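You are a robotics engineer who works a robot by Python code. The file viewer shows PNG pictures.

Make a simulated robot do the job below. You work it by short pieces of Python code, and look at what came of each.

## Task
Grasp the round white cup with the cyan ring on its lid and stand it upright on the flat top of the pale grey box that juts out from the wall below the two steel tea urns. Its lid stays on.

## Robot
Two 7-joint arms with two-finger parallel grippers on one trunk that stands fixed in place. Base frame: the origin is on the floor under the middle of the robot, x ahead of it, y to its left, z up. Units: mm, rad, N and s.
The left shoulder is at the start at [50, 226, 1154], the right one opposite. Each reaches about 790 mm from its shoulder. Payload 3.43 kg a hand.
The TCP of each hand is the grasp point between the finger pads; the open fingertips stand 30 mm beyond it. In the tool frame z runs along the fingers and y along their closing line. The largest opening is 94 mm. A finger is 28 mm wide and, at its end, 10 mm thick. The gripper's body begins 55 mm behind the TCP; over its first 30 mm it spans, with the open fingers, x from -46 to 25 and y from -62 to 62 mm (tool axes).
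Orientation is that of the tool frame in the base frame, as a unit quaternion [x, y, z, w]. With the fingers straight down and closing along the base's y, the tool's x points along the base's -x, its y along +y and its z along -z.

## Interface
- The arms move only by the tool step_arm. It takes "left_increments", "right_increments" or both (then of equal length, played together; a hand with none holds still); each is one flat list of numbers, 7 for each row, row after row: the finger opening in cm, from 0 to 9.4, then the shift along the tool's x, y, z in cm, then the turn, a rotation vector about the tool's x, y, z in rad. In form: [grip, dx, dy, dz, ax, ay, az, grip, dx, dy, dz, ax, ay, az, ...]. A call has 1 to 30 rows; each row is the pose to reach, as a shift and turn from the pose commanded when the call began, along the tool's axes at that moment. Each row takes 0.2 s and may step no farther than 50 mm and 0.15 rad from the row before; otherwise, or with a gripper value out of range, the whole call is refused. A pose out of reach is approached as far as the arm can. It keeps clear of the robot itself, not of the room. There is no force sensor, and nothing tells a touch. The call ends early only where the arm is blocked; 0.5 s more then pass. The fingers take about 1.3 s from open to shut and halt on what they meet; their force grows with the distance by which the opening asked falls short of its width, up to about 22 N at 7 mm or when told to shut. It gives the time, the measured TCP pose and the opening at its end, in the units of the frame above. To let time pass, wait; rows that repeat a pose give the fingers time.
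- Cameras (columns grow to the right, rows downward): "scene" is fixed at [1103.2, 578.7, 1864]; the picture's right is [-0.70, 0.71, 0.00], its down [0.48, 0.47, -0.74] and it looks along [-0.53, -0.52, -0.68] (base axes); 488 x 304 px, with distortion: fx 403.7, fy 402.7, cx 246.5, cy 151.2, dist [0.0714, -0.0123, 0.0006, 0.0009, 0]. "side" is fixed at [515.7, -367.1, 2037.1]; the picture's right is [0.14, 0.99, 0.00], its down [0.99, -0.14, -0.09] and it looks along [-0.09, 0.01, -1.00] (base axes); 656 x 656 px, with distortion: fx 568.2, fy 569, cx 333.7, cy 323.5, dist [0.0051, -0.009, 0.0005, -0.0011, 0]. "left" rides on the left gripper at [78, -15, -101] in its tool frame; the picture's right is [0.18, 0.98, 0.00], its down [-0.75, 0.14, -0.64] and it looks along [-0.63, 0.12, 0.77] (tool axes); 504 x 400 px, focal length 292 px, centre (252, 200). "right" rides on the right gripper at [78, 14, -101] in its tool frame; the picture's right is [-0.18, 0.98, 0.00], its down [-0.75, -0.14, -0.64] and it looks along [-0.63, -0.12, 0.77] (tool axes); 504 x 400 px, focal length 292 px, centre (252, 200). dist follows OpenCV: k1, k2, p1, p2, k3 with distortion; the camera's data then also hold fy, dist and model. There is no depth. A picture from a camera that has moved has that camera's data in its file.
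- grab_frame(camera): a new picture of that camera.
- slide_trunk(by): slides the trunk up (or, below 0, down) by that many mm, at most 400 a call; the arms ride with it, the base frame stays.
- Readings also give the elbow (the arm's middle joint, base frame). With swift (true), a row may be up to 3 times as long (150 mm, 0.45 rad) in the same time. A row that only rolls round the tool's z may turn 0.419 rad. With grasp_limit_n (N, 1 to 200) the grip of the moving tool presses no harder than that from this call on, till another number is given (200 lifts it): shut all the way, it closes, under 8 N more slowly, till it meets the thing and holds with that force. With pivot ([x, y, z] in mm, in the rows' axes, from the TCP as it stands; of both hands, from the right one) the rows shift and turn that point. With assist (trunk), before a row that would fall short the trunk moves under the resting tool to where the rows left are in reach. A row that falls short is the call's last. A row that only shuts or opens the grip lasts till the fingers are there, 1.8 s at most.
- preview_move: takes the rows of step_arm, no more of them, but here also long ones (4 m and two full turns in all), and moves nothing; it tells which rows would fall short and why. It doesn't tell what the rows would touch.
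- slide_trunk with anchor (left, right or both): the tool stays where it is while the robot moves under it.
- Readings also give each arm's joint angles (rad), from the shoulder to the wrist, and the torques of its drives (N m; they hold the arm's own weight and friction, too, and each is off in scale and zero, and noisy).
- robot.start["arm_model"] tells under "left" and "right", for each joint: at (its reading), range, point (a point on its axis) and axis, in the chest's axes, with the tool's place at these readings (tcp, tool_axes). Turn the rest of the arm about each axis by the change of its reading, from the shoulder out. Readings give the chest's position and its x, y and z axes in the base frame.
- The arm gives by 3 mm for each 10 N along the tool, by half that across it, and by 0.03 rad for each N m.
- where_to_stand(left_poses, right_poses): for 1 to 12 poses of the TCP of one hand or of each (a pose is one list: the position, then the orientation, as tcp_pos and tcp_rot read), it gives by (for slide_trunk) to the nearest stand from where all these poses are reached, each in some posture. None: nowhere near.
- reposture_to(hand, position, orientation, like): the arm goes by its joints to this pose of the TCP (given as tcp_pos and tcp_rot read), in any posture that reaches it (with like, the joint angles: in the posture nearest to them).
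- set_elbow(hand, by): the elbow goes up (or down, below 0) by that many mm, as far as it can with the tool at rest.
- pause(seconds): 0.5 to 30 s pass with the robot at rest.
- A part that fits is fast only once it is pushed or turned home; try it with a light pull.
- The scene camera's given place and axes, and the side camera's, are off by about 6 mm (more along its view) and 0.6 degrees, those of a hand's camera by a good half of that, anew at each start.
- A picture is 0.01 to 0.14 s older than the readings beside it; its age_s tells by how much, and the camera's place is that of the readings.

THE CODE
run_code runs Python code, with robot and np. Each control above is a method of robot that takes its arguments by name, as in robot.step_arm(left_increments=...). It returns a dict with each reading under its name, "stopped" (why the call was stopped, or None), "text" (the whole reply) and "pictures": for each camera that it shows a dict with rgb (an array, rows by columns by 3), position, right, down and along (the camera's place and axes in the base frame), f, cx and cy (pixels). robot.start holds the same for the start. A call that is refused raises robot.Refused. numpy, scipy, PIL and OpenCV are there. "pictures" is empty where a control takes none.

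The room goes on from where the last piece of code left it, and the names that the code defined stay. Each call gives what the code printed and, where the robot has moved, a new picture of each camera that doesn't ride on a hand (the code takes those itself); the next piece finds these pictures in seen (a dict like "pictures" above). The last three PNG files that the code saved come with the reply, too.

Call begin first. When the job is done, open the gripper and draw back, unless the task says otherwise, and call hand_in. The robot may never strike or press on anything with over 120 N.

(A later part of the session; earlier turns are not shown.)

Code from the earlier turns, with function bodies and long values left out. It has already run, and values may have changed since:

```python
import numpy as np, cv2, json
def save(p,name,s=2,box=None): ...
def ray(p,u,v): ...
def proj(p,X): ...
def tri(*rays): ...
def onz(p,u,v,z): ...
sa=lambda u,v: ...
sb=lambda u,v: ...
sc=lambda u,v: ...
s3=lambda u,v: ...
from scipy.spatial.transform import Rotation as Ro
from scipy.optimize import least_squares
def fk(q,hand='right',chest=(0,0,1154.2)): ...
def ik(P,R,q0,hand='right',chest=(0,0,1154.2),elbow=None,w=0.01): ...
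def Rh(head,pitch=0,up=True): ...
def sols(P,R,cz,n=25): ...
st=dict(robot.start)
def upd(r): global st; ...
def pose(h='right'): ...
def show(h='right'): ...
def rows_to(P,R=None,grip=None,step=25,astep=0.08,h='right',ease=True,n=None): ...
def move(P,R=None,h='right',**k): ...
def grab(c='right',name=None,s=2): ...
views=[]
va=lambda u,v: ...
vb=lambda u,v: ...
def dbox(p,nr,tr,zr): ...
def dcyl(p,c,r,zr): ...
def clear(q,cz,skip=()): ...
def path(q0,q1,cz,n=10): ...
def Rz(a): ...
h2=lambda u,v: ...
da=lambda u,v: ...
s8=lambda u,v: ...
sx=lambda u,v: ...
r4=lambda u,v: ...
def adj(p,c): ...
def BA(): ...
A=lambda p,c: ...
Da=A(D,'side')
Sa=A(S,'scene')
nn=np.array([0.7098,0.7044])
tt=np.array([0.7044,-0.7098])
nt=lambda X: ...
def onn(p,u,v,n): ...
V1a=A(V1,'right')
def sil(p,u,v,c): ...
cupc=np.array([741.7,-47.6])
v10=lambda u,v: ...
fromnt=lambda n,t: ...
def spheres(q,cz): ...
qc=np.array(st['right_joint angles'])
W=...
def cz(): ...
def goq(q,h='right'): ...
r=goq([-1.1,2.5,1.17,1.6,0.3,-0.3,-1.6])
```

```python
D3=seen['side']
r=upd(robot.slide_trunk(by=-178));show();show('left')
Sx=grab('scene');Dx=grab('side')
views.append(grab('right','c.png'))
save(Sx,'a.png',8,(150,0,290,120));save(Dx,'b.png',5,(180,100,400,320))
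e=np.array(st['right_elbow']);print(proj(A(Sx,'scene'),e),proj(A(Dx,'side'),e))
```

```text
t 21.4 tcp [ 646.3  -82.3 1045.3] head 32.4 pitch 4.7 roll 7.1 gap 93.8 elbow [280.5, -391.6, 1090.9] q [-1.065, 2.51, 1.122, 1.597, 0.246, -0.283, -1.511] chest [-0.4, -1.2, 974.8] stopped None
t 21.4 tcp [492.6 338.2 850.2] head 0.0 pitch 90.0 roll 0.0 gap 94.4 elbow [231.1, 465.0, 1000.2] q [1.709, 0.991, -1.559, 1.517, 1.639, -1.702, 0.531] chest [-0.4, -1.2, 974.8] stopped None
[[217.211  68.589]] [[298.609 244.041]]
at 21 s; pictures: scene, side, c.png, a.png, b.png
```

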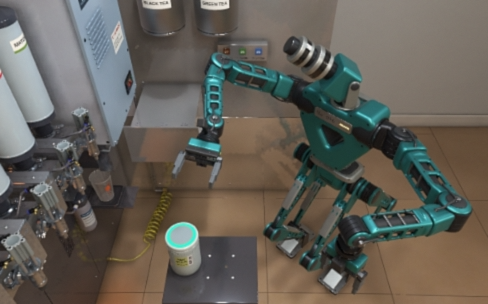

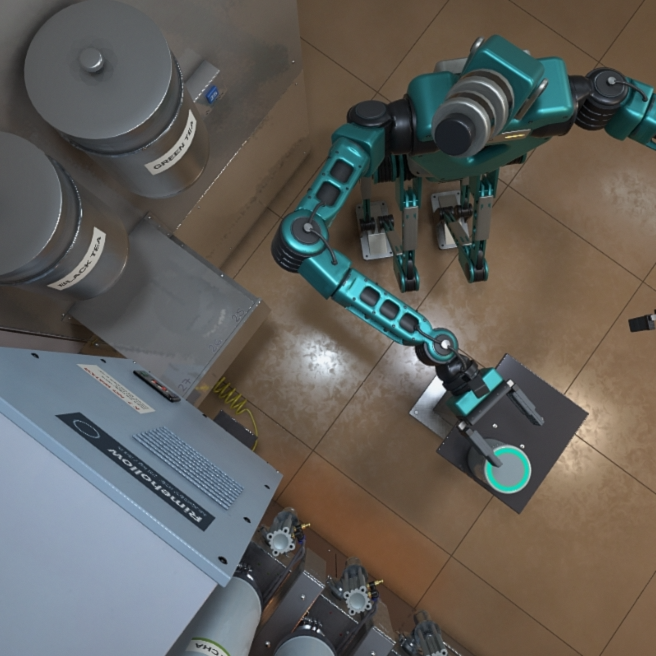

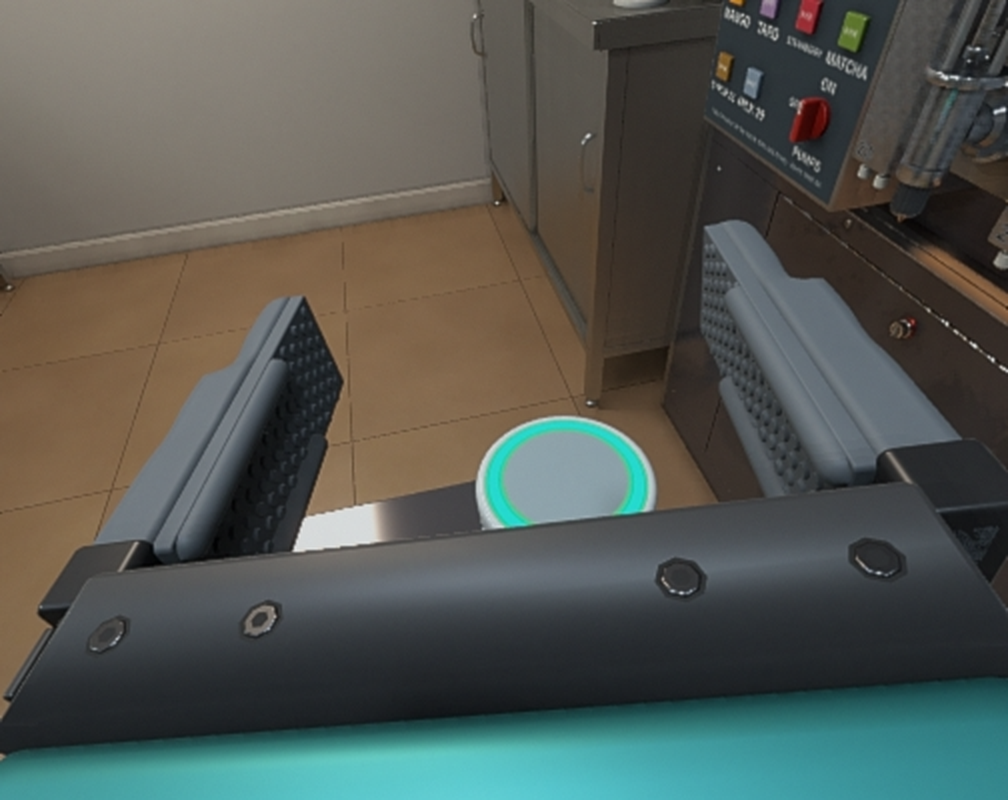

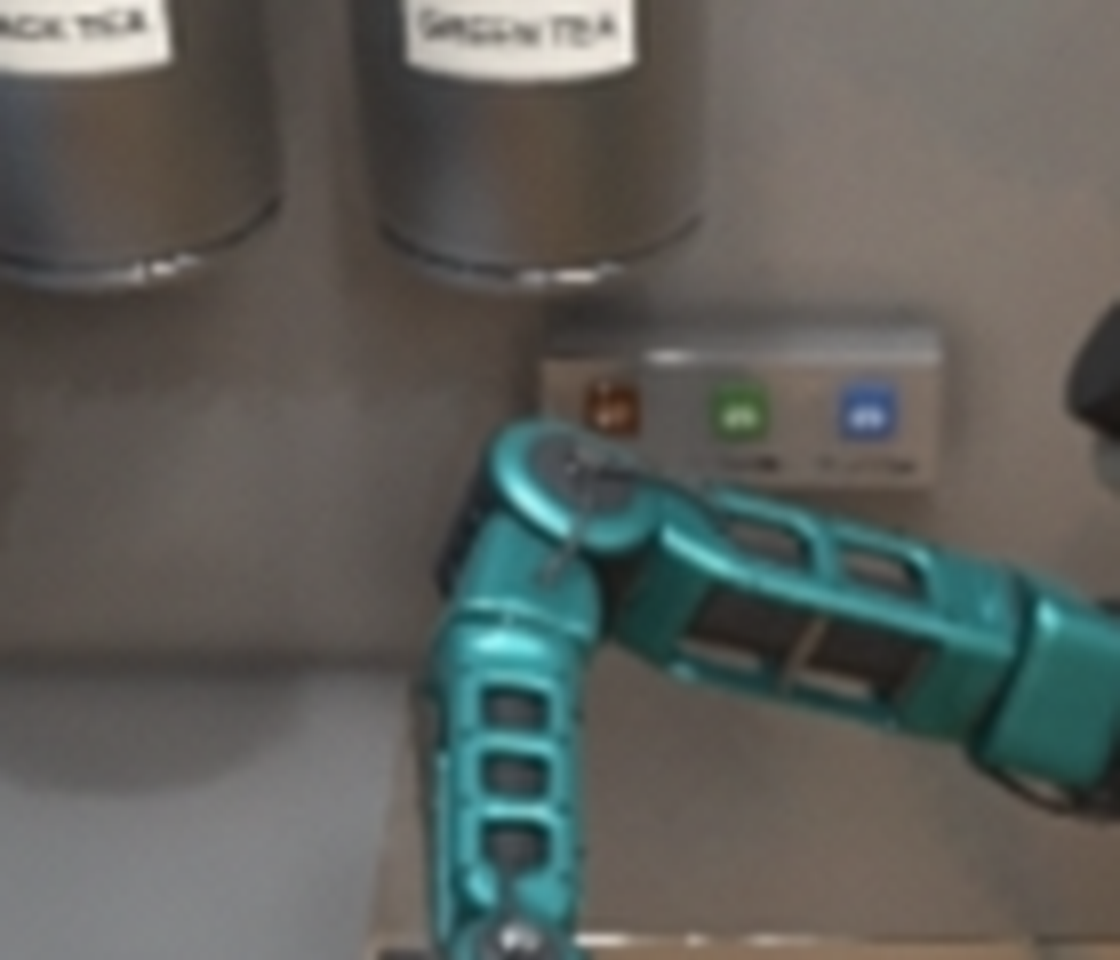

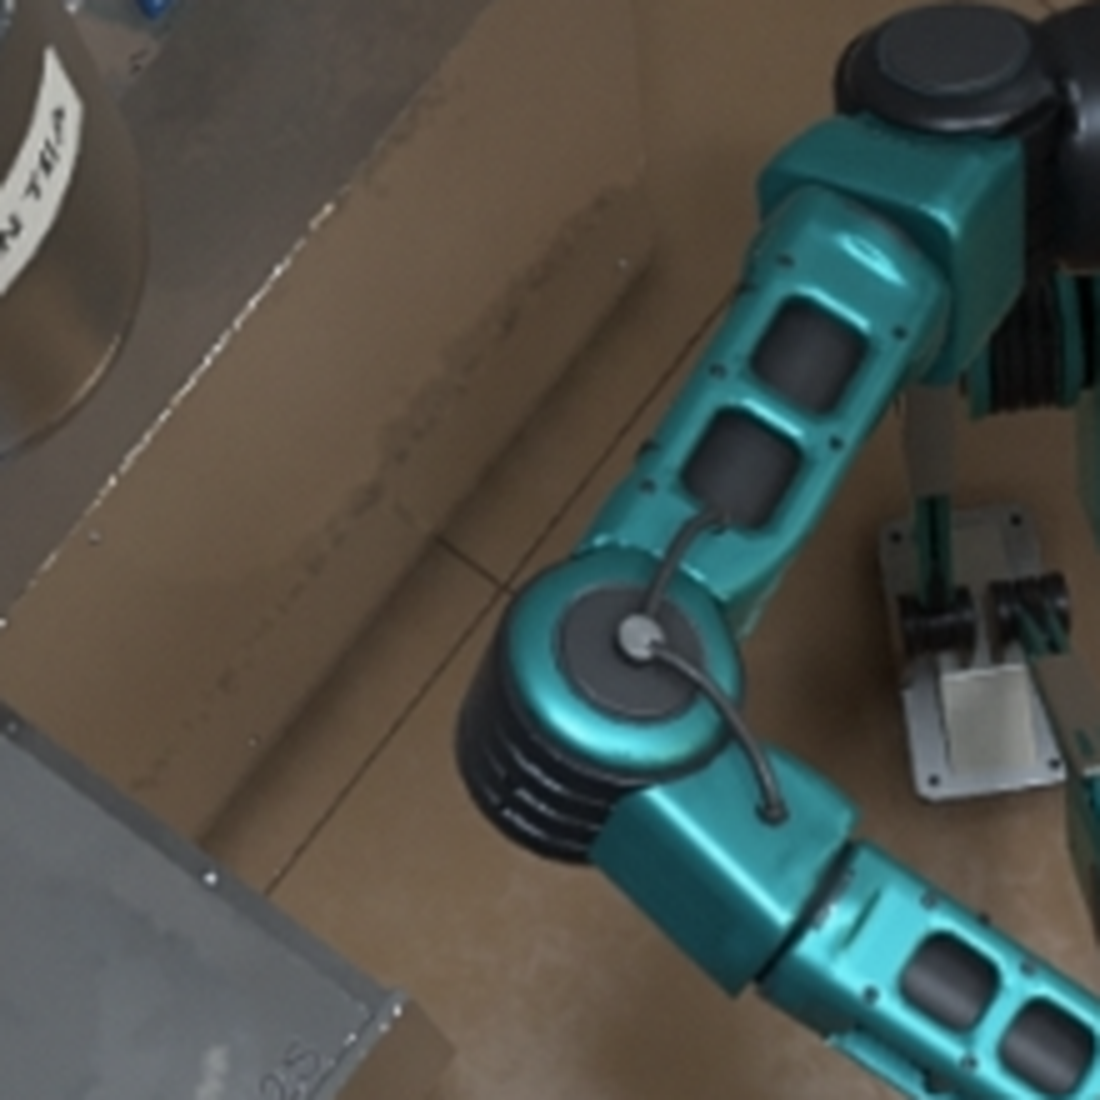

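```python
X,e=tri(ray(A(Dx,'side'),180+640/5-.5,100+637/5-.5),ray(A(Sx,'scene'),150+580/8-.5,460/8-.5));print(X,e,X-np.array(st['right_elbow']))
r=goq([-1.15,2.25,1.2,1.85,0.3,-0.3,-1.6])
r=goq([-1.15,2.0,1.2,2.0,0.3,-0.3,-1.6])
```

```text
[ 268.7 -373.4 1140.7] [2.0, 2.0] [-11.8  18.2  49.8]
t 22.5 tcp [ 594.1 -129.3 1002.8] head 34.1 pitch 6.5 roll 0.1 gap 93.8 elbow [237.1, -448.5, 1059.9] q [-1.098, 2.258, 1.129, 1.855, 0.192, -0.293, -1.461] chest [-0.5, -1.2, 974.8] stopped None
   dq [ 0.052  0.008 -0.071  0.005 -0.108  0.007  0.139] [(75, 'green', 'elbow'), (144, 'cup', 'hand'), (162, 'black', 'elbow')]
t 23.6 tcp [ 561.8 -198.7  996. ] head 30.0 pitch 5.3 roll -4.8 gap 93.8 elbow [183.1, -494.5, 1039.1] q [-1.051, 2.014, 1.077, 2.0, 0.168, -0.283, -1.436] chest [-0.5, -1.1, 974.8] stopped None
   dq [ 0.099  0.014 -0.123  0.    -0.132  0.017  0.164] [(23, 'green', 'elbow'), (129, 'black', 'elbow'), (133, 'panel', 'elbow')]
at 24 s; pictures: scene, side
```

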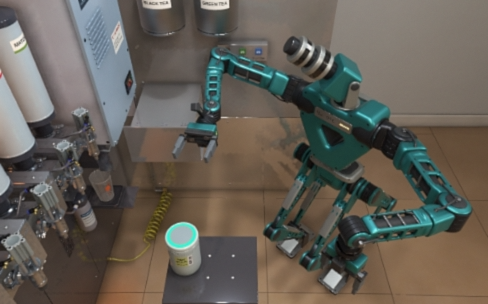

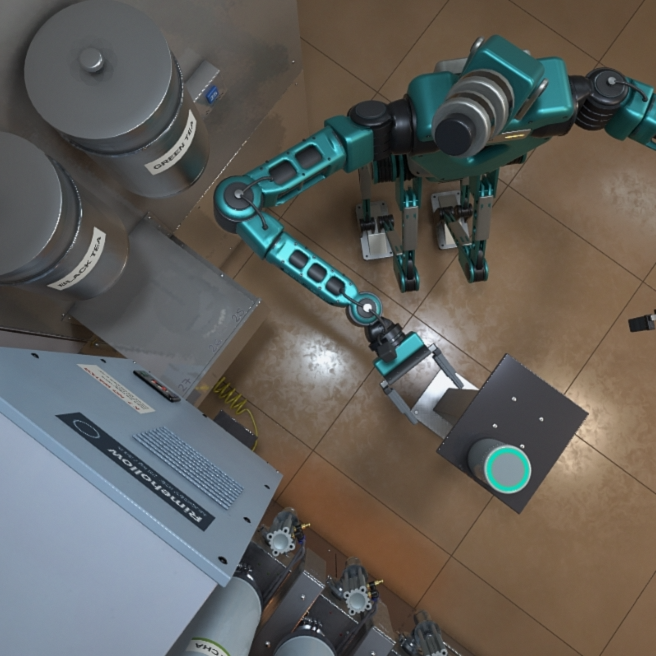

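```python
r=goq([-1.15,1.85,1.2,2.05,0.3,-0.3,-1.6])
r=goq([-1.1,1.7,1.15,2.1,0.3,-0.3,-1.6])
Sx=grab('scene');Dx=grab('side')
save(Sx,'a.png',8,(170,0,310,120));save(Dx,'b.png',5,(120,40,340,260))
```

```text
t 24.6 tcp [ 549.4 -251.9  992.1] head 25.5 pitch 4.4 roll -7.9 gap 93.8 elbow [143.5, -510.7, 1030.5] q [-0.963, 1.873, 0.979, 2.047, 0.138, -0.276, -1.398] chest [0.4, -0.5, 977.6] stopped None
   dq [ 0.187  0.023 -0.221 -0.003 -0.162  0.024  0.202] [(11, 'green', 'elbow'), (92, 'panel', 'elbow'), (126, 'black', 'elbow')]
t 25.6 tcp [ 530.  -299.   990.1] head 20.6 pitch 3.2 roll -11.0 gap 93.8 elbow [103.9, -524.7, 1009.1] q [-0.853, 1.719, 0.883, 2.094, 0.206, -0.278, -1.478] chest [0.3, -0.4, 977.6] stopped None
   dq [ 0.247  0.019 -0.267 -0.006 -0.094  0.022  0.122] [(28, 'green', 'elbow'), (53, 'panel', 'elbow'), (98, 'wall', 'elbow')]
at 26 s; pictures: scene, side, a.png, b.png
```

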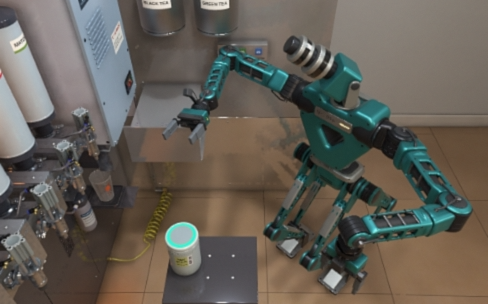

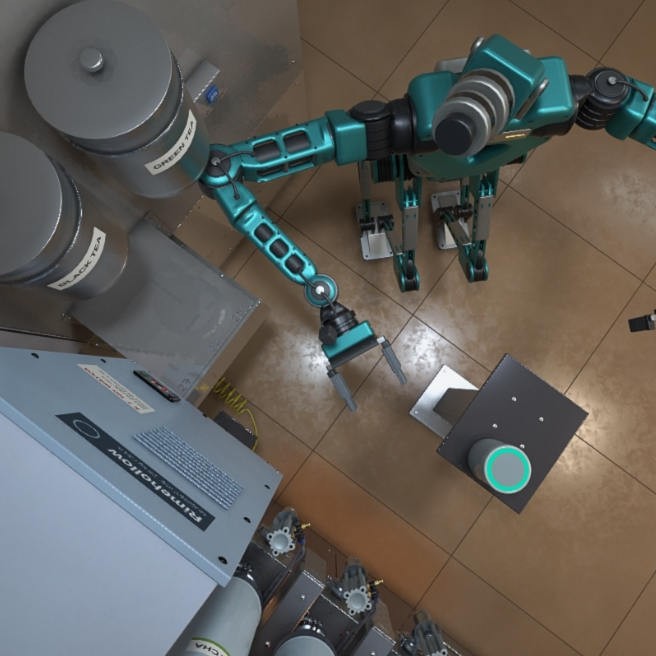

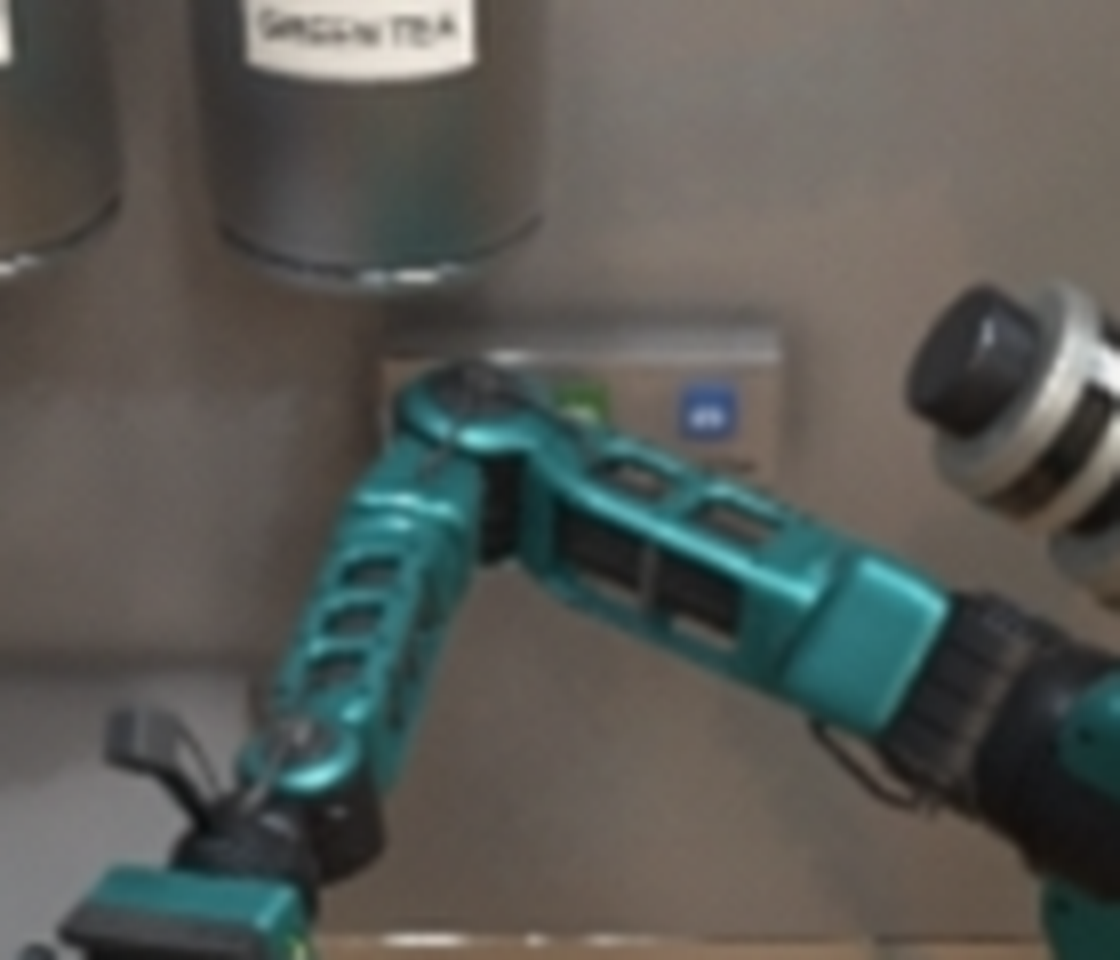

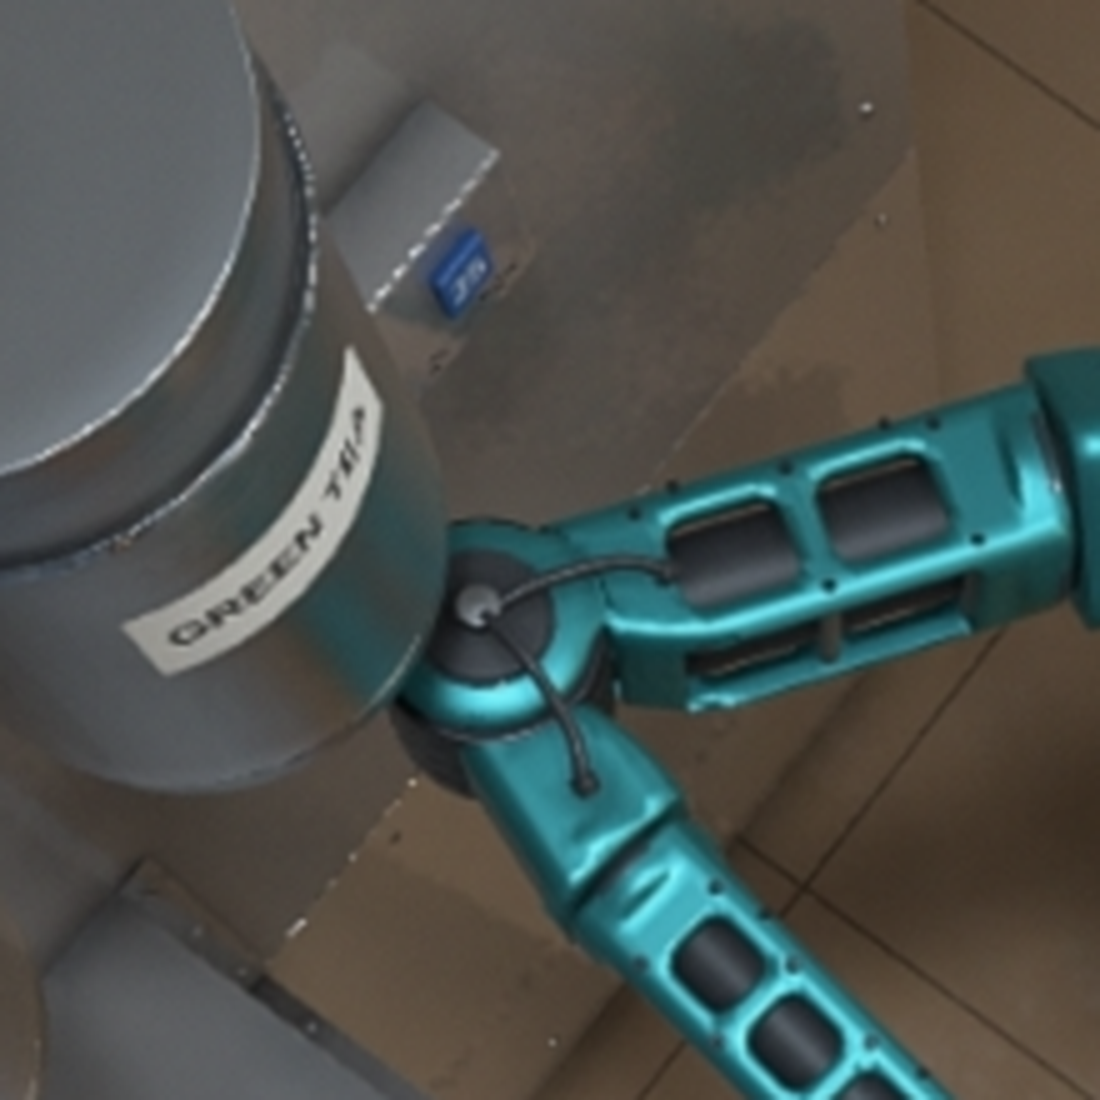

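```python
r=goq([-0.3,1.59,0.35,2.1,0.3,-0.3,-1.6])
r=goq([0.5,1.47,-0.45,2.1,0.3,-0.3,-1.6])
r=goq([1.1,1.25,-1.08,2.1,0.3,-0.3,-1.6])
```

```text
t 27.2 tcp [ 518.7 -351.1  986.2] head 14.0 pitch 2.3 roll -12.9 gap 93.8 elbow [72.2, -528.2, 988.1] q [-0.641, 1.581, 0.677, 2.098, 0.257, -0.295, -1.574] chest [0.1, -0.2, 982.5] stopped None
   dq [-0.341 -0.009  0.327 -0.002 -0.043  0.005  0.026] [(26, 'panel', 'elbow'), (50, 'green', 'elbow'), (71, 'wall', 'elbow')]
t 30.3 tcp [ 522.3 -331.3  977.8] head 16.8 pitch 0.8 roll -19.0 gap 93.8 elbow [83.9, -527.5, 976.5] q [-1.18, 1.618, 1.208, 2.098, 0.136, -0.281, -1.344] chest [-0.7, 1.7, 969.6] stopped None
   dq [-1.68   0.148  1.658 -0.002 -0.164  0.019  0.256] [(35, 'panel', 'elbow'), (60, 'green', 'elbow'), (80, 'wall', 'elbow')]
t 34.9 tcp [ 534.7 -212.   951.3] head 30.4 pitch 0.8 roll -22.4 gap 93.8 elbow [156.6, -508.7, 923.3] q [1.059, 1.241, -1.045, 2.103, 0.295, -0.307, -1.607] chest [-0.6, 1.7, 969.6] stopped None
   dq [-0.041 -0.009  0.035  0.003 -0.005 -0.007 -0.007] [(101, 'panel', 'elbow'), (116, 'box', 'elbow'), (117, 'green', 'elbow')]
at 35 s; pictures: scene, side
```

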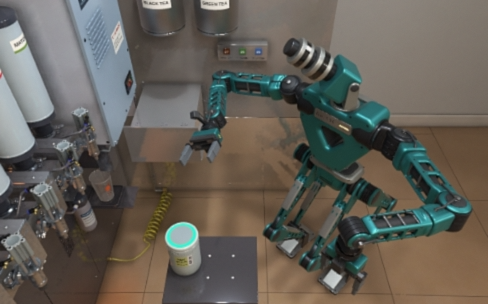

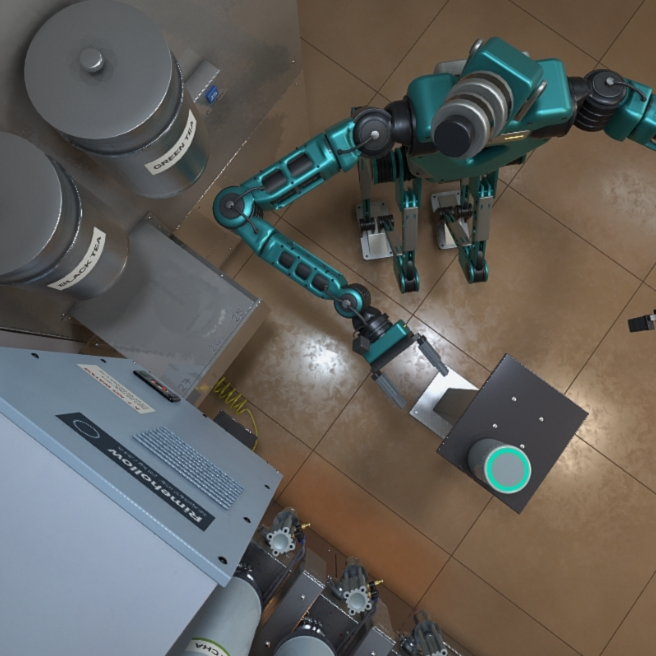

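```python
def plan(P,R,elbow=None,q0=None,z=None):
    q0=np.array(st['right_joint angles']) if q0 is None else q0
    z=cz() if z is None else z
    q,e=ik(np.array(P,float),R,q0,chest=np.array([0,0,z]),elbow=None if elbow is None else np.array(elbow,float),w=0.03)
    return q,e
q,e=plan([575,-130,900],Rh(22,0),elbow=[200,-430,860]);print(q,e)
path(np.array(st['right_joint angles']),q,cz(),5)
r=goq(q)
r=upd(robot.slide_trunk(by=70));show()
views.append(grab('right','a.png'))
```

```text
[ 0.943  0.833 -1.045  2.001 -0.106 -0.664 -1.89 ] 0.01918474209433503
0.0 [ 534. -212.  950.] [ 155. -507.  922.] [(101, 'panel', 'elbow'), (116, 'box', 'elbow'), (117, 'green', 'elbow')]
0.2 [ 545. -197.  937.] [ 173. -497.  908.] [(101, 'box', 'elbow'), (121, 'panel', 'elbow'), (135, 'green', 'elbow')]
0.4 [ 555. -181.  926.] [ 190. -485.  894.] [(88, 'box', 'elbow'), (143, 'panel', 'elbow'), (155, 'cup', 'hand')]
0.6 [ 563. -164.  916.] [ 206. -471.  879.] [(76, 'box', 'elbow'), (137, 'cup', 'hand'), (166, 'panel', 'elbow')]
0.8 [ 570. -147.  907.] [ 220. -456.  865.] [(66, 'box', 'elbow'), (122, 'cup', 'hand'), (168, 'stand', 'hand')]
1.0 [ 575. -130.  900.] [ 232. -439.  850.] [(60, 'box', 'elbow'), (110, 'cup', 'hand'), (154, 'stand', 'hand')]
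t 36.2 tcp [ 574.4 -127.9  896.5] head 21.9 pitch 0.2 roll 0.3 gap 93.8 elbow [242.8, -448.7, 902.3] q [1.187, 0.89, -1.361, 1.998, -0.236, -0.698, -1.599] chest [0.9, -0.5, 971.8] stopped None
   dq [ 0.244  0.057 -0.316 -0.003 -0.13  -0.034  0.291] [(84, 'box', 'elbow'), (109, 'cup', 'hand'), (150, 'stand', 'hand')]
t 37.6 tcp [ 575.  -129.4  968. ] head 22.1 pitch 0.2 roll 0.0 gap 93.8 elbow [242.7, -449.8, 964.1] q [1.19, 0.892, -1.363, 1.998, -0.232, -0.696, -1.597] chest [0.2, -0.5, 1041.7] stopped None
at 38 s; pictures: scene, side, a.png
```

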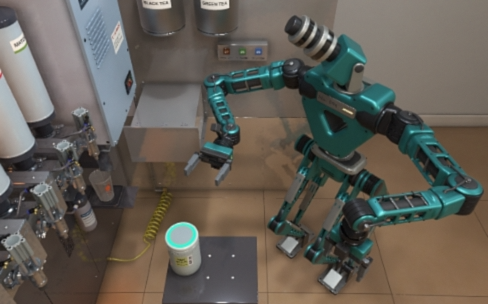

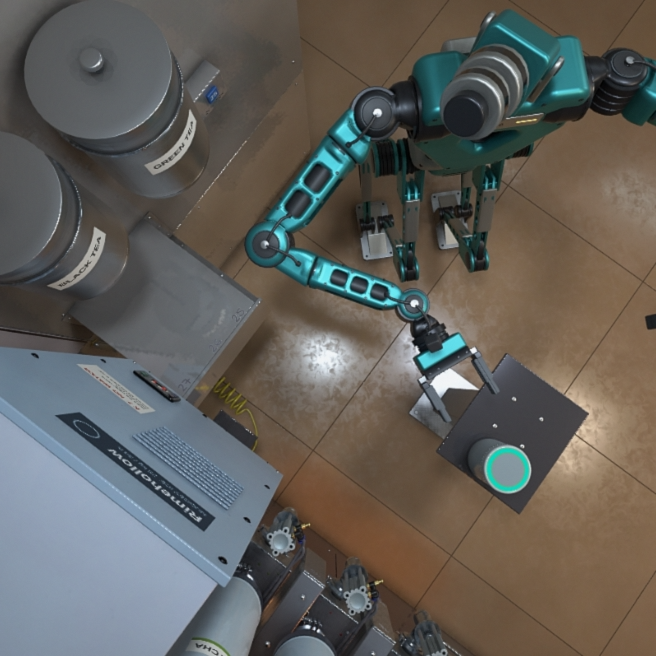

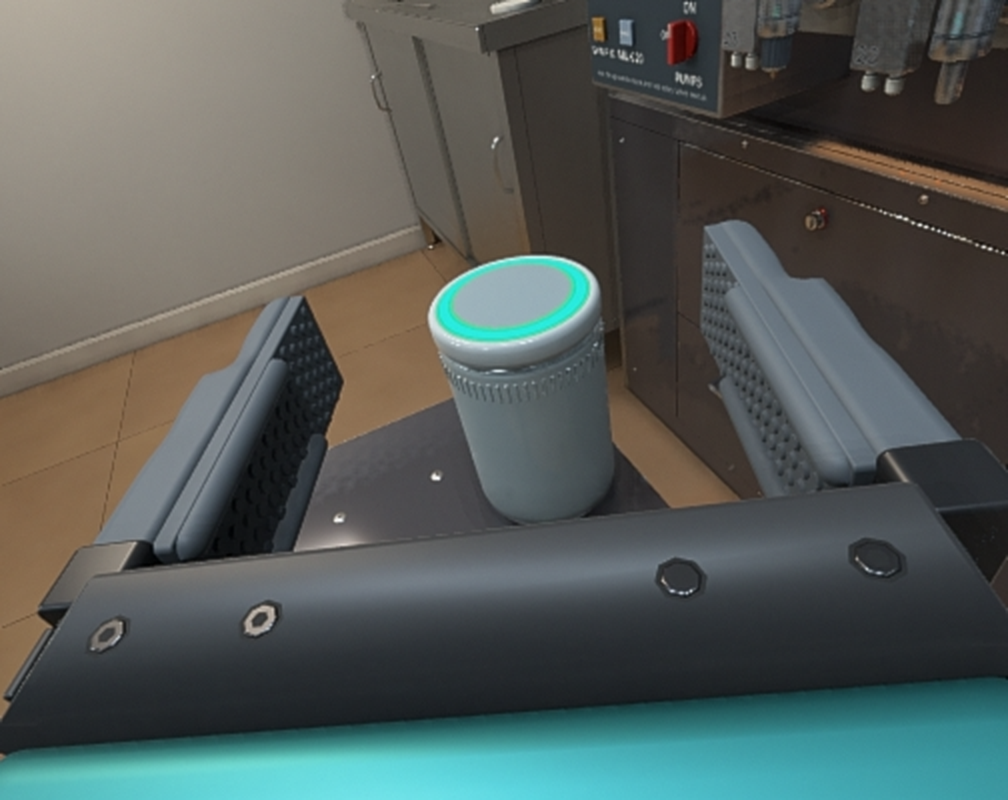

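```python
hd=20
def at(dist,z,hd,side=0): 
    h=np.radians(hd);return np.array([cupc[0]-dist*np.cos(h)-side*np.sin(h),cupc[1]-dist*np.sin(h)+side*np.cos(h),z])
move(at(150,900,hd),Rh(hd))
views.append(grab('right'))
move(at(130,835,hd),Rh(hd))
print(sorted([(v[0],k,v[1]) for k,v in clear(np.array(st['right_joint angles']),cz()).items()])[:4])
views.append(grab('right','a.png'))
save(views[-1],'b.png',5,(160,0,370,220))
```

```text
t 39.2 tcp [600.7 -97.6 899.5] head 20.1 pitch -0.3 roll -0.0 gap 93.8 elbow [261.1, -409.8, 921.7] q [1.03, 0.71, -1.346, 1.798, -0.487, -0.7, -1.492] chest [0.1, -0.5, 1041.7] stopped None
t 40.7 tcp [618.8 -92.8 835.9] head 19.7 pitch 0.0 roll 0.0 gap 93.8 elbow [255.6, -380.9, 882.1] q [0.904, 0.604, -1.314, 1.588, -0.728, -0.616, -1.346] chest [0.1, -0.5, 1041.7] stopped None
[(59, 'cup', 'hand'), (83, 'stand', 'hand'), (103, 'box', 'elbow'), (205, 'green', 'upper')]
at 41 s; pictures: scene, side, a.png, b.png
```

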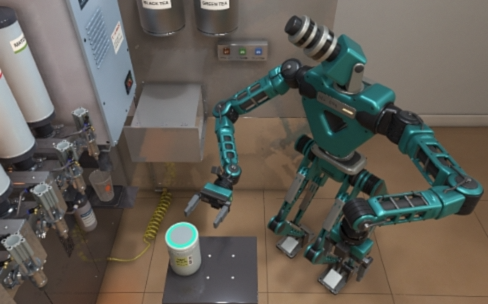

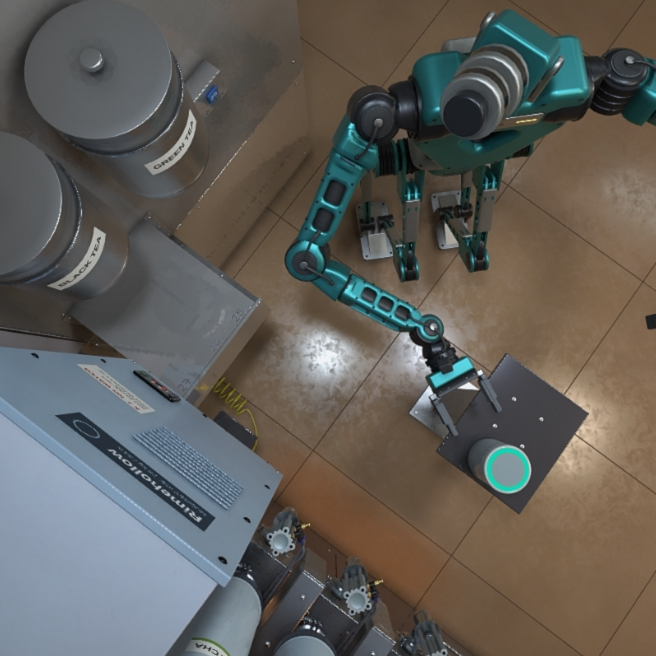

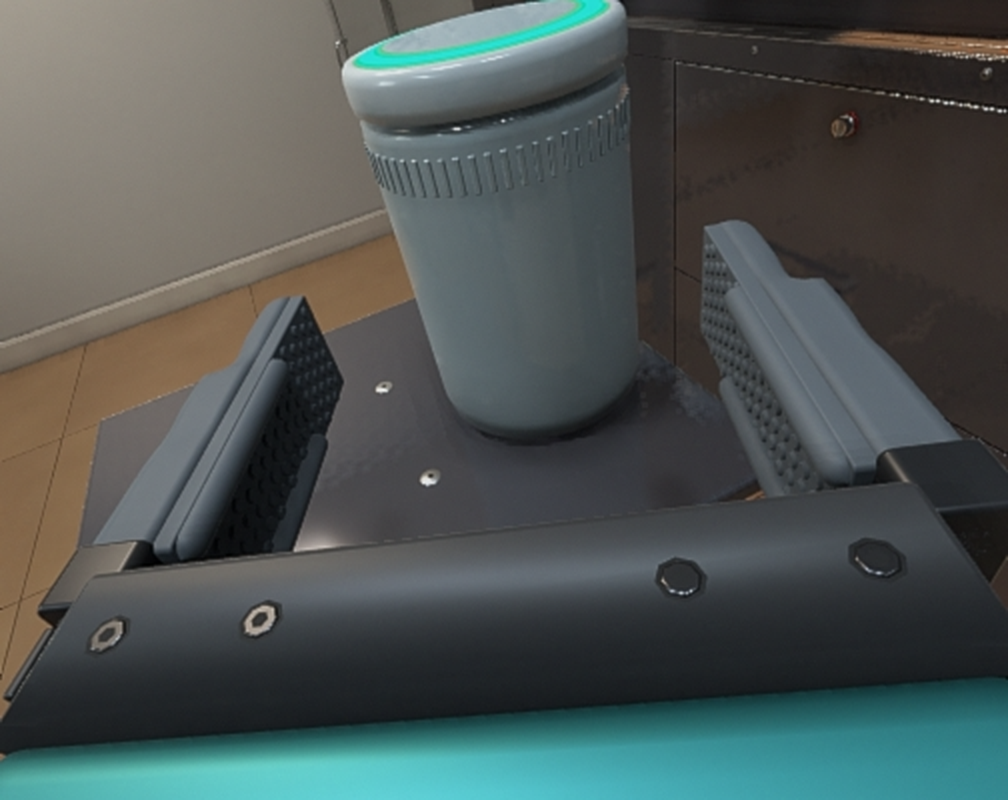

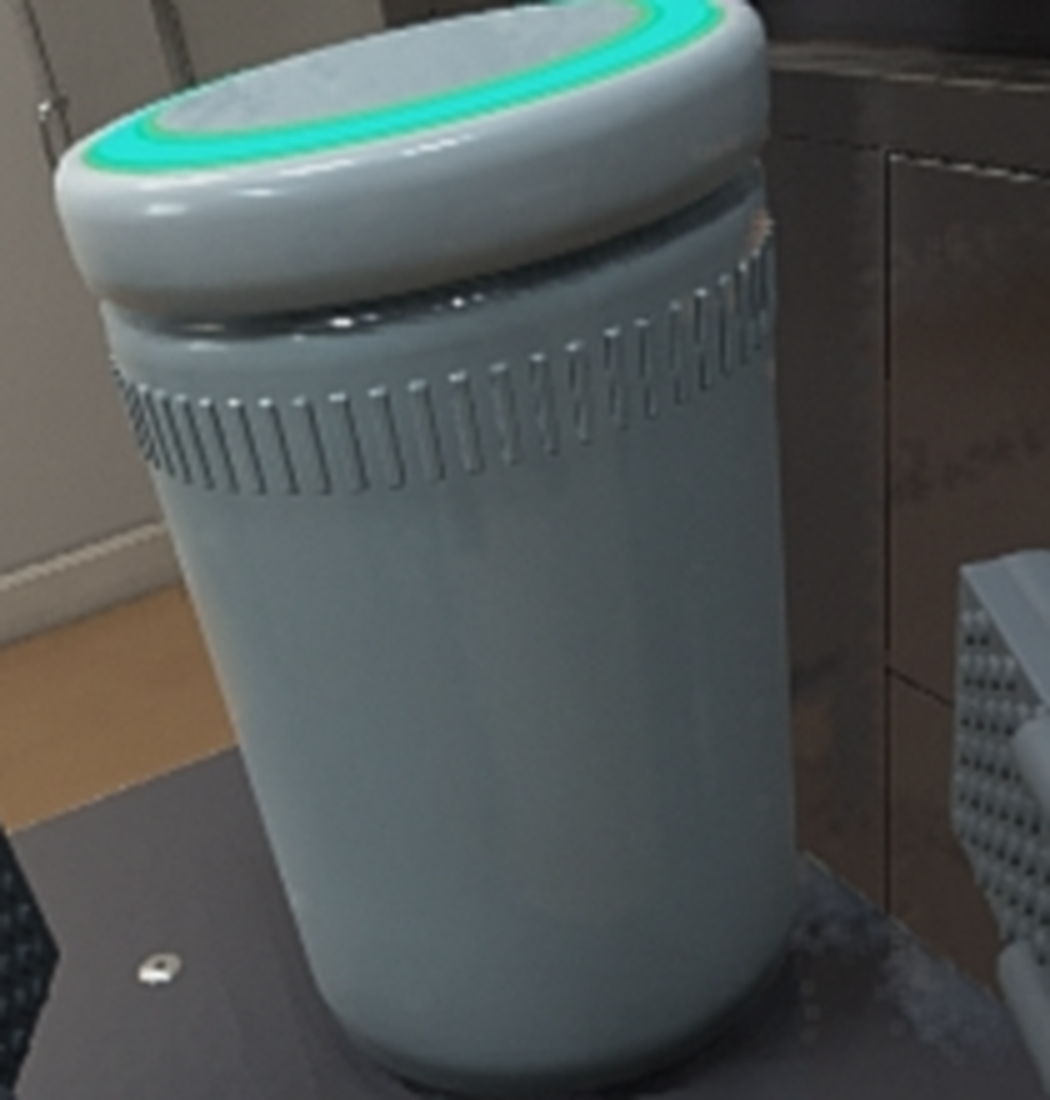

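```python
from scipy.ndimage import map_coordinates,gaussian_filter1d
def edges(p,c,r,zs,win=3.0):
    out=[];img=p['rgb'].astype(float)
    o=np.array(p['position']);v=c-o[:2];L=np.linalg.norm(v);u=v/L;w=np.array([-u[1],u[0]])
    for sg in(1,-1):
        T=c-u*r*r/L+sg*w*r*np.sqrt(1-r*r/L/L)
        for z in zs:
            a,b=proj(p,[[*T,z],[*T,z+1]]);t=(b-a)/np.linalg.norm(b-a);n=np.array([t[1],-t[0]])
            if not(6<a[0]<img.shape[1]-6 and 6<a[1]<img.shape[0]-6): continue
            ss=np.arange(-win,win+.01,.1)
            P=a+ss[:,None,None]*n+np.arange(-2,2.1,1)[None,:,None]*t
            pr=np.stack([map_coordinates(img[...,k],[P[...,1],P[...,0]],order=3).mean(1) for k in range(3)],1)
            g=np.linalg.norm(gaussian_filter1d(pr,4,axis=0,order=1,mode='nearest'),axis=1)
            i=g.argmax()
            if 2<i<len(ss)-3: out.append((sg,z,a+ss[i]*n,g[i]*10))
    return out
def sil2(p,uv,c):
    o,d=ray(p,*uv);dh=d[:2]/np.linalg.norm(d[:2]);v=o[:2]-c
    return dh[0]*v[1]-dh[1]*v[0]
E=[]
for i in (1,3,4,5):
    p=A(views[i],'right');ed=edges(p,cupc,47,np.arange(750,835,10));E.append((p,ed))
    print(i,[(sg,int(z),round(sil2(p,uv,cupc),1),round(g)) for sg,z,uv,g in ed])
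def fitc(E):
    s=least_squares(lambda x:[abs(sil2(p,uv,x[:2]))-x[2] for p,ed in E for sg,z,uv,g in ed if g>6],[*cupc,47],loss='soft_l1',f_scale=.3)
    return s.x,np.std(s.fun)
print(fitc(E),fitc(E[1:]))
save(views[-1],'a.png',8,(70,130,200,290));save(views[-1],'b.png',8,(335,100,465,260))
```

```text
1 [(1, 750, np.float64(47.0), 80), (1, 760, np.float64(47.2), 90), (1, 770, np.float64(47.0), 99), (1, 780, np.float64(47.2), 92), (1, 790, np.float64(47.2), 93), (1, 800, np.float64(47.2), 90), (1, 810, np.float64(47.2), 93), (1, 820, np.float64(47.2), 88), (1, 830, np.float64(47.2), 82), (-1, 750, np.float64(-47.2), 35), (-1, 760, np.float64(-50.4), 34), (-1, 770, np.float64(-47.3), 39), (-1, 780, np.float64(-46.7), 42), (-1, 790, np.float64(-47.0), 46), (-1, 800, np.float64(-46.7), 41), (-1, 810, np.float64(-46.8), 33), (-1, 820, np.float64(-46.7), 24), (-1, 830, np.float64(-46.4), 10)]
3 [(1, 750, np.float64(47.3), 62), (1, 760, np.float64(47.3), 69), (1, 770, np.float64(47.4), 78), (1, 780, np.float64(47.2), 72), (1, 790, np.float64(47.2), 67), (1, 800, np.float64(47.3), 69), (1, 810, np.float64(47.2), 64), (1, 820, np.float64(47.1), 59), (1, 830, np.float64(47.1), 30), (-1, 750, np.float64(-47.7), 22), (-1, 760, np.float64(-49.1), 29), (-1, 770, np.float64(-47.6), 44), (-1, 780, np.float64(-47.4), 41), (-1, 790, np.float64(-47.6), 32), (-1, 800, np.float64(-47.5), 18), (-1, 810, np.float64(-48.0), 10), (-1, 820, np.float64(-47.8), 18), (-1, 830, np.float64(-47.8), 33)]
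4 [(1, 750, np.float64(46.8), 70), (1, 760, np.float64(46.8), 76), (1, 770, np.float64(46.8), 72), (1, 780, np.float64(46.7), 72), (1, 790, np.float64(46.7), 66), (1, 800, np.float64(46.6), 65), (1, 810, np.float64(46.7), 58), (1, 820, np.float64(46.7), 52), (1, 830, np.float64(46.6), 41), (-1, 750, np.float64(-48.6), 33), (-1, 760, np.float64(-49.5), 10), (-1, 770, np.float64(-48.4), 27), (-1, 780, np.float64(-48.6), 32), (-1, 790, np.float64(-48.6), 23), (-1, 800, np.float64(-48.5), 29), (-1, 810, np.float64(-48.7), 22), (-1, 820, np.float64(-48.4), 25), (-1, 830, np.float64(-48.7), 31)]
5 [(1, 750, np.float64(46.6), 52), (1, 760, np.float64(46.6), 66), (1, 770, np.float64(46.6), 61), (1, 780, np.float64(46.6), 55), (1, 790, np.float64(46.6), 55), (1, 800, np.float64(46.6), 39), (1, 810, np.float64(46.6), 43), (1, 820, np.float64(46.6), 45), (1, 830, np.float64(46.6), 44), (-1, 750, np.float64(-48.3), 5), (-1, 760, np.float64(-48.5), 26), (-1, 770, np.float64(-48.5), 17), (-1, 780, np.float64(-48.4), 19), (-1, 790, np.float64(-48.6), 24), (-1, 800, np.float64(-48.5), 32), (-1, 810, np.float64(-48.5), 24), (-1, 820, np.float64(-48.6), 33), (-1, 830, np.float64(-48.4), 22)]
(array([737.414, -50.265,  46.638]), np.float64(0.6248229900966144)) (array([734.18 , -51.908,  45.947]), np.float64(0.27494474902598787))
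at 41 s; pictures: a.png, b.png
```

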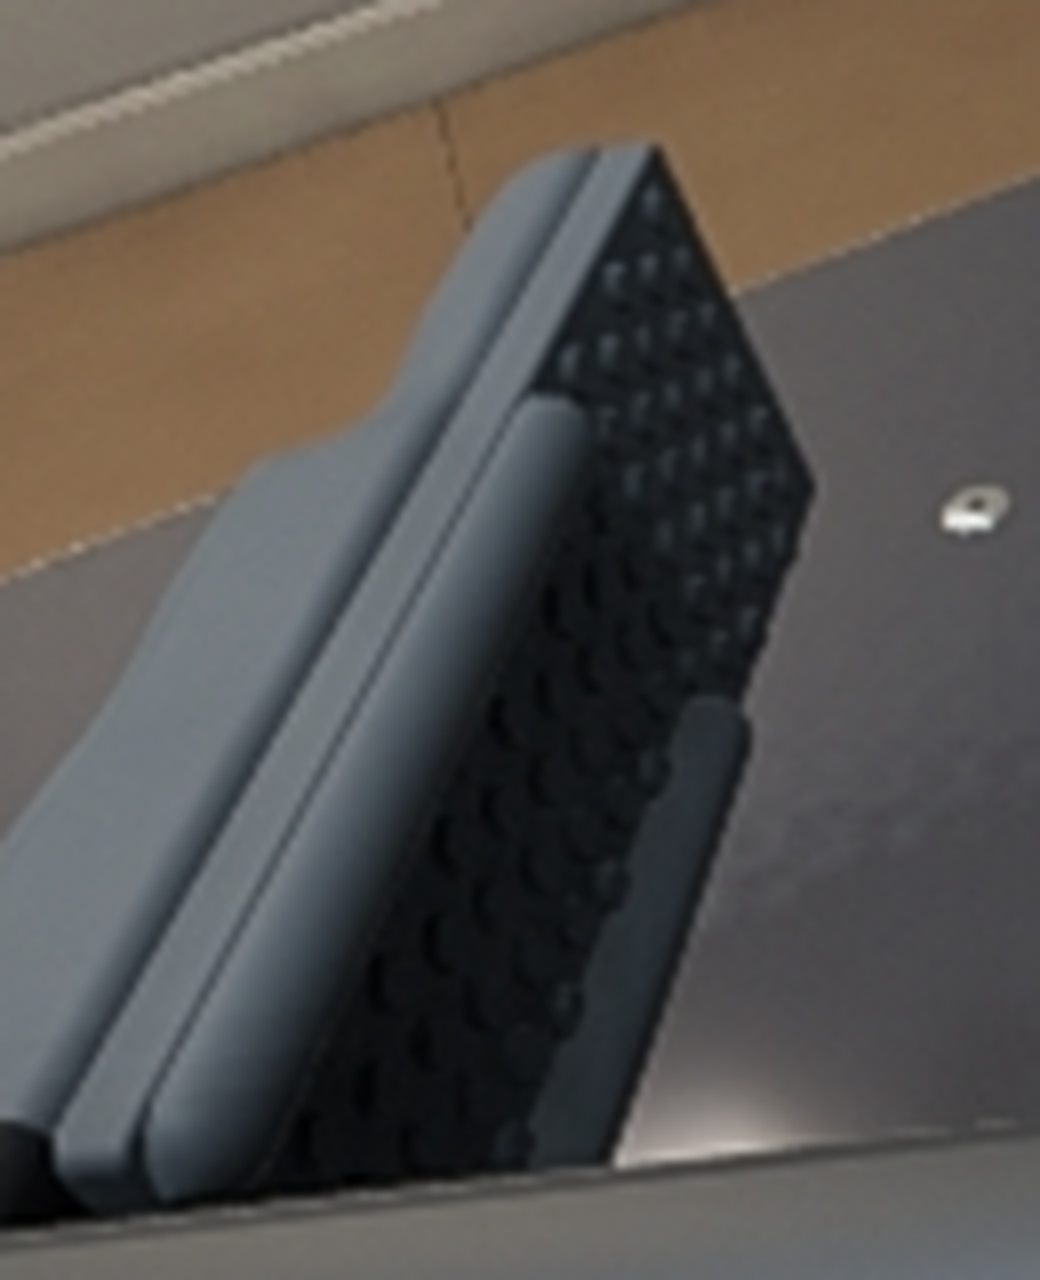

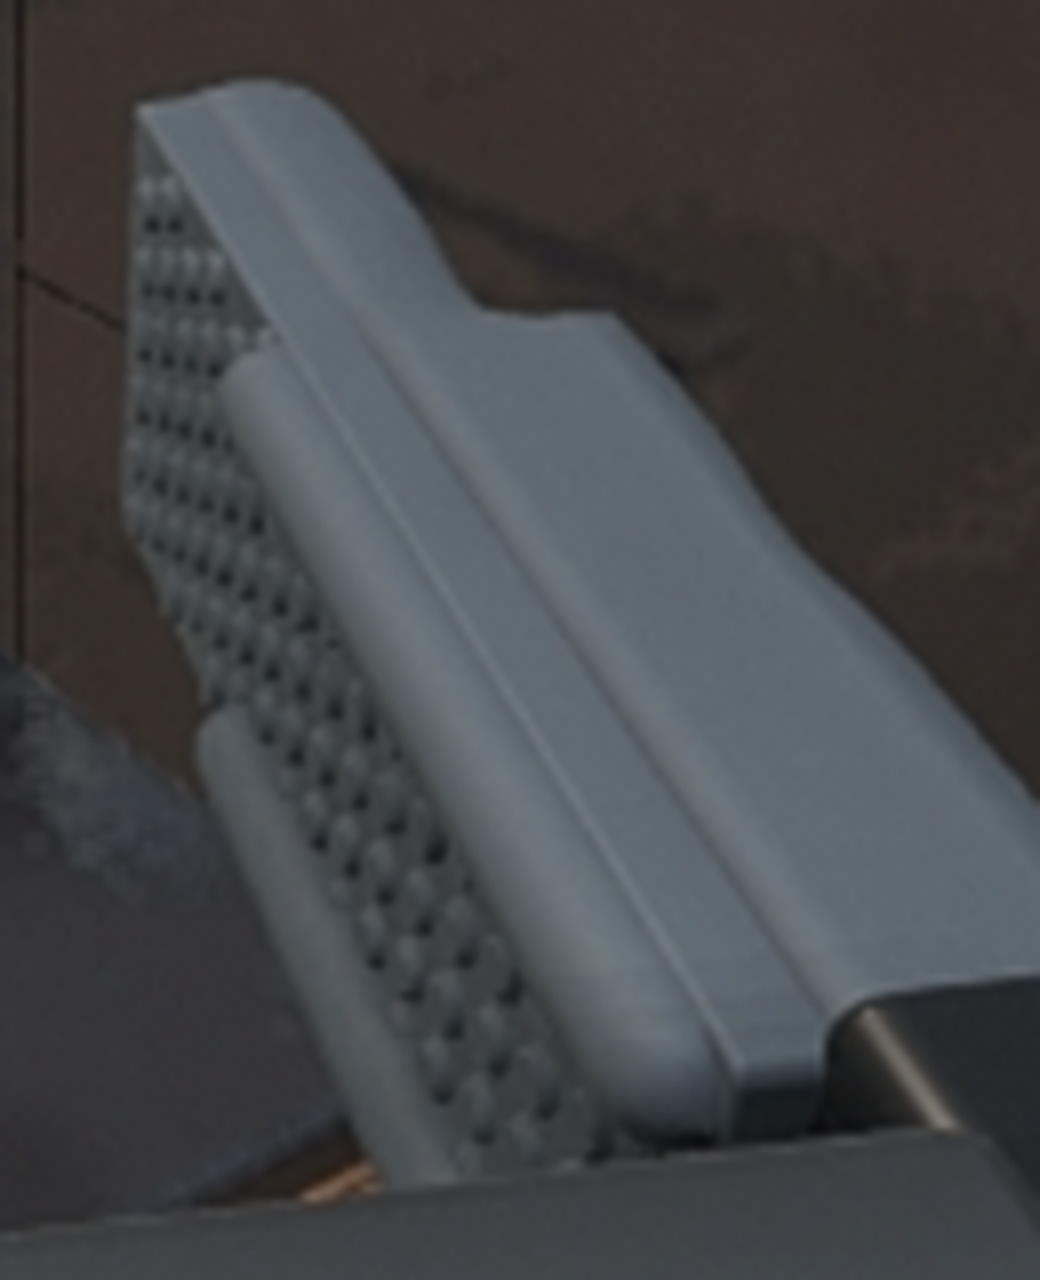

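```python
P0,Rt=pose()
def totool(p,P0,Rt):
    q=dict(p);q['position']=Rt.T@(np.array(p['position'])-P0)
    for k in('right','down','along'): q[k]=Rt.T@np.array(p[k])
    return q
fa=lambda u,v:(70+u/8-.5,130+v/8-.5);fb=lambda u,v:(335+u/8-.5,100+v/8-.5)
def onax(p,uv,ax,val):
    o,d=ray(p,*uv);return (o+d*(val-o[ax])/d[ax]).round(1)
for nm,p in(('raw',views[-1]),('adj',A(views[-1],'right'))):
    T=totool(p,P0,Rt);print(nm,T['position'],T['along'])
    for uv in (fa(657,143),fa(816,487),fb(137,105),fb(123,520)): print(' tip z=30',onax(T,uv,2,30))
    print(' top edge x=14',onax(T,fa(657,143),0,14),onax(T,fa(128,1160),0,14),onax(T,fb(137,105),0,14),onax(T,fb(738,1072),0,14))
    print(' low tip x=-14',onax(T,fa(816,487),0,-14),onax(T,fb(123,520),0,-14))
    print(' rail low x=-12',onax(T,fa(750,725),0,-12),onax(T,fa(612,1160),0,-12),onax(T,fb(197,750),0,-12),onax(T,fb(380,1170),0,-12))
    print(' rail up x=12',onax(T,fa(590,425),0,12),onax(T,fb(218,385),0,12))
```

```text
raw [ 76.3   15.45 -99.85] [-0.631 -0.118  0.767]
 tip z=30 [ 12.6 -48.   30. ]
 tip z=30 [-15.4 -47.9  30. ]
 tip z=30 [13.  50.5 30. ]
 tip z=30 [-15.9  50.5  30. ]
 top edge x=14 [ 14.  -46.5  27.1] [ 14.  -46.3 -47.7] [14.  49.9 28. ] [ 14.   49.7 -47.5]
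 low tip x=-14 [-14.  -46.9  28. ] [-14.   49.8  27.3]
 rail low x=-12 [-12.  -44.5   1.7] [-12.  -44.  -29.6] [-12.   47.4   1.7] [-12.   47.1 -28.9]
 rail up x=12 [ 12.  -43.5  -0.1] [12.  46.9  0.7]
adj [ 75.019  16.197 -99.061] [-0.631 -0.124  0.766]
 tip z=30 [ 11.5 -48.1  30. ]
 tip z=30 [-16.5 -48.1  30. ]
 tip z=30 [12.1 49.9 30. ]
 tip z=30 [-16.6  49.9  30. ]
 top edge x=14 [ 14.  -45.5  24.8] [ 14.  -44.8 -48.4] [14.  48.9 26.1] [ 14.   49.2 -47.7]
 low tip x=-14 [-14.  -46.3  26.5] [-14.   48.9  26.3]
 rail low x=-12 [-12.  -43.7   0.6] [-12.  -43.  -30.2] [-12.   46.7   1. ] [-12.   46.7 -29. ]
 rail up x=12 [ 12.  -42.4  -1.7] [12.  46.2 -0.5]
at 41 s; pictures: none, as the robot has not moved
```

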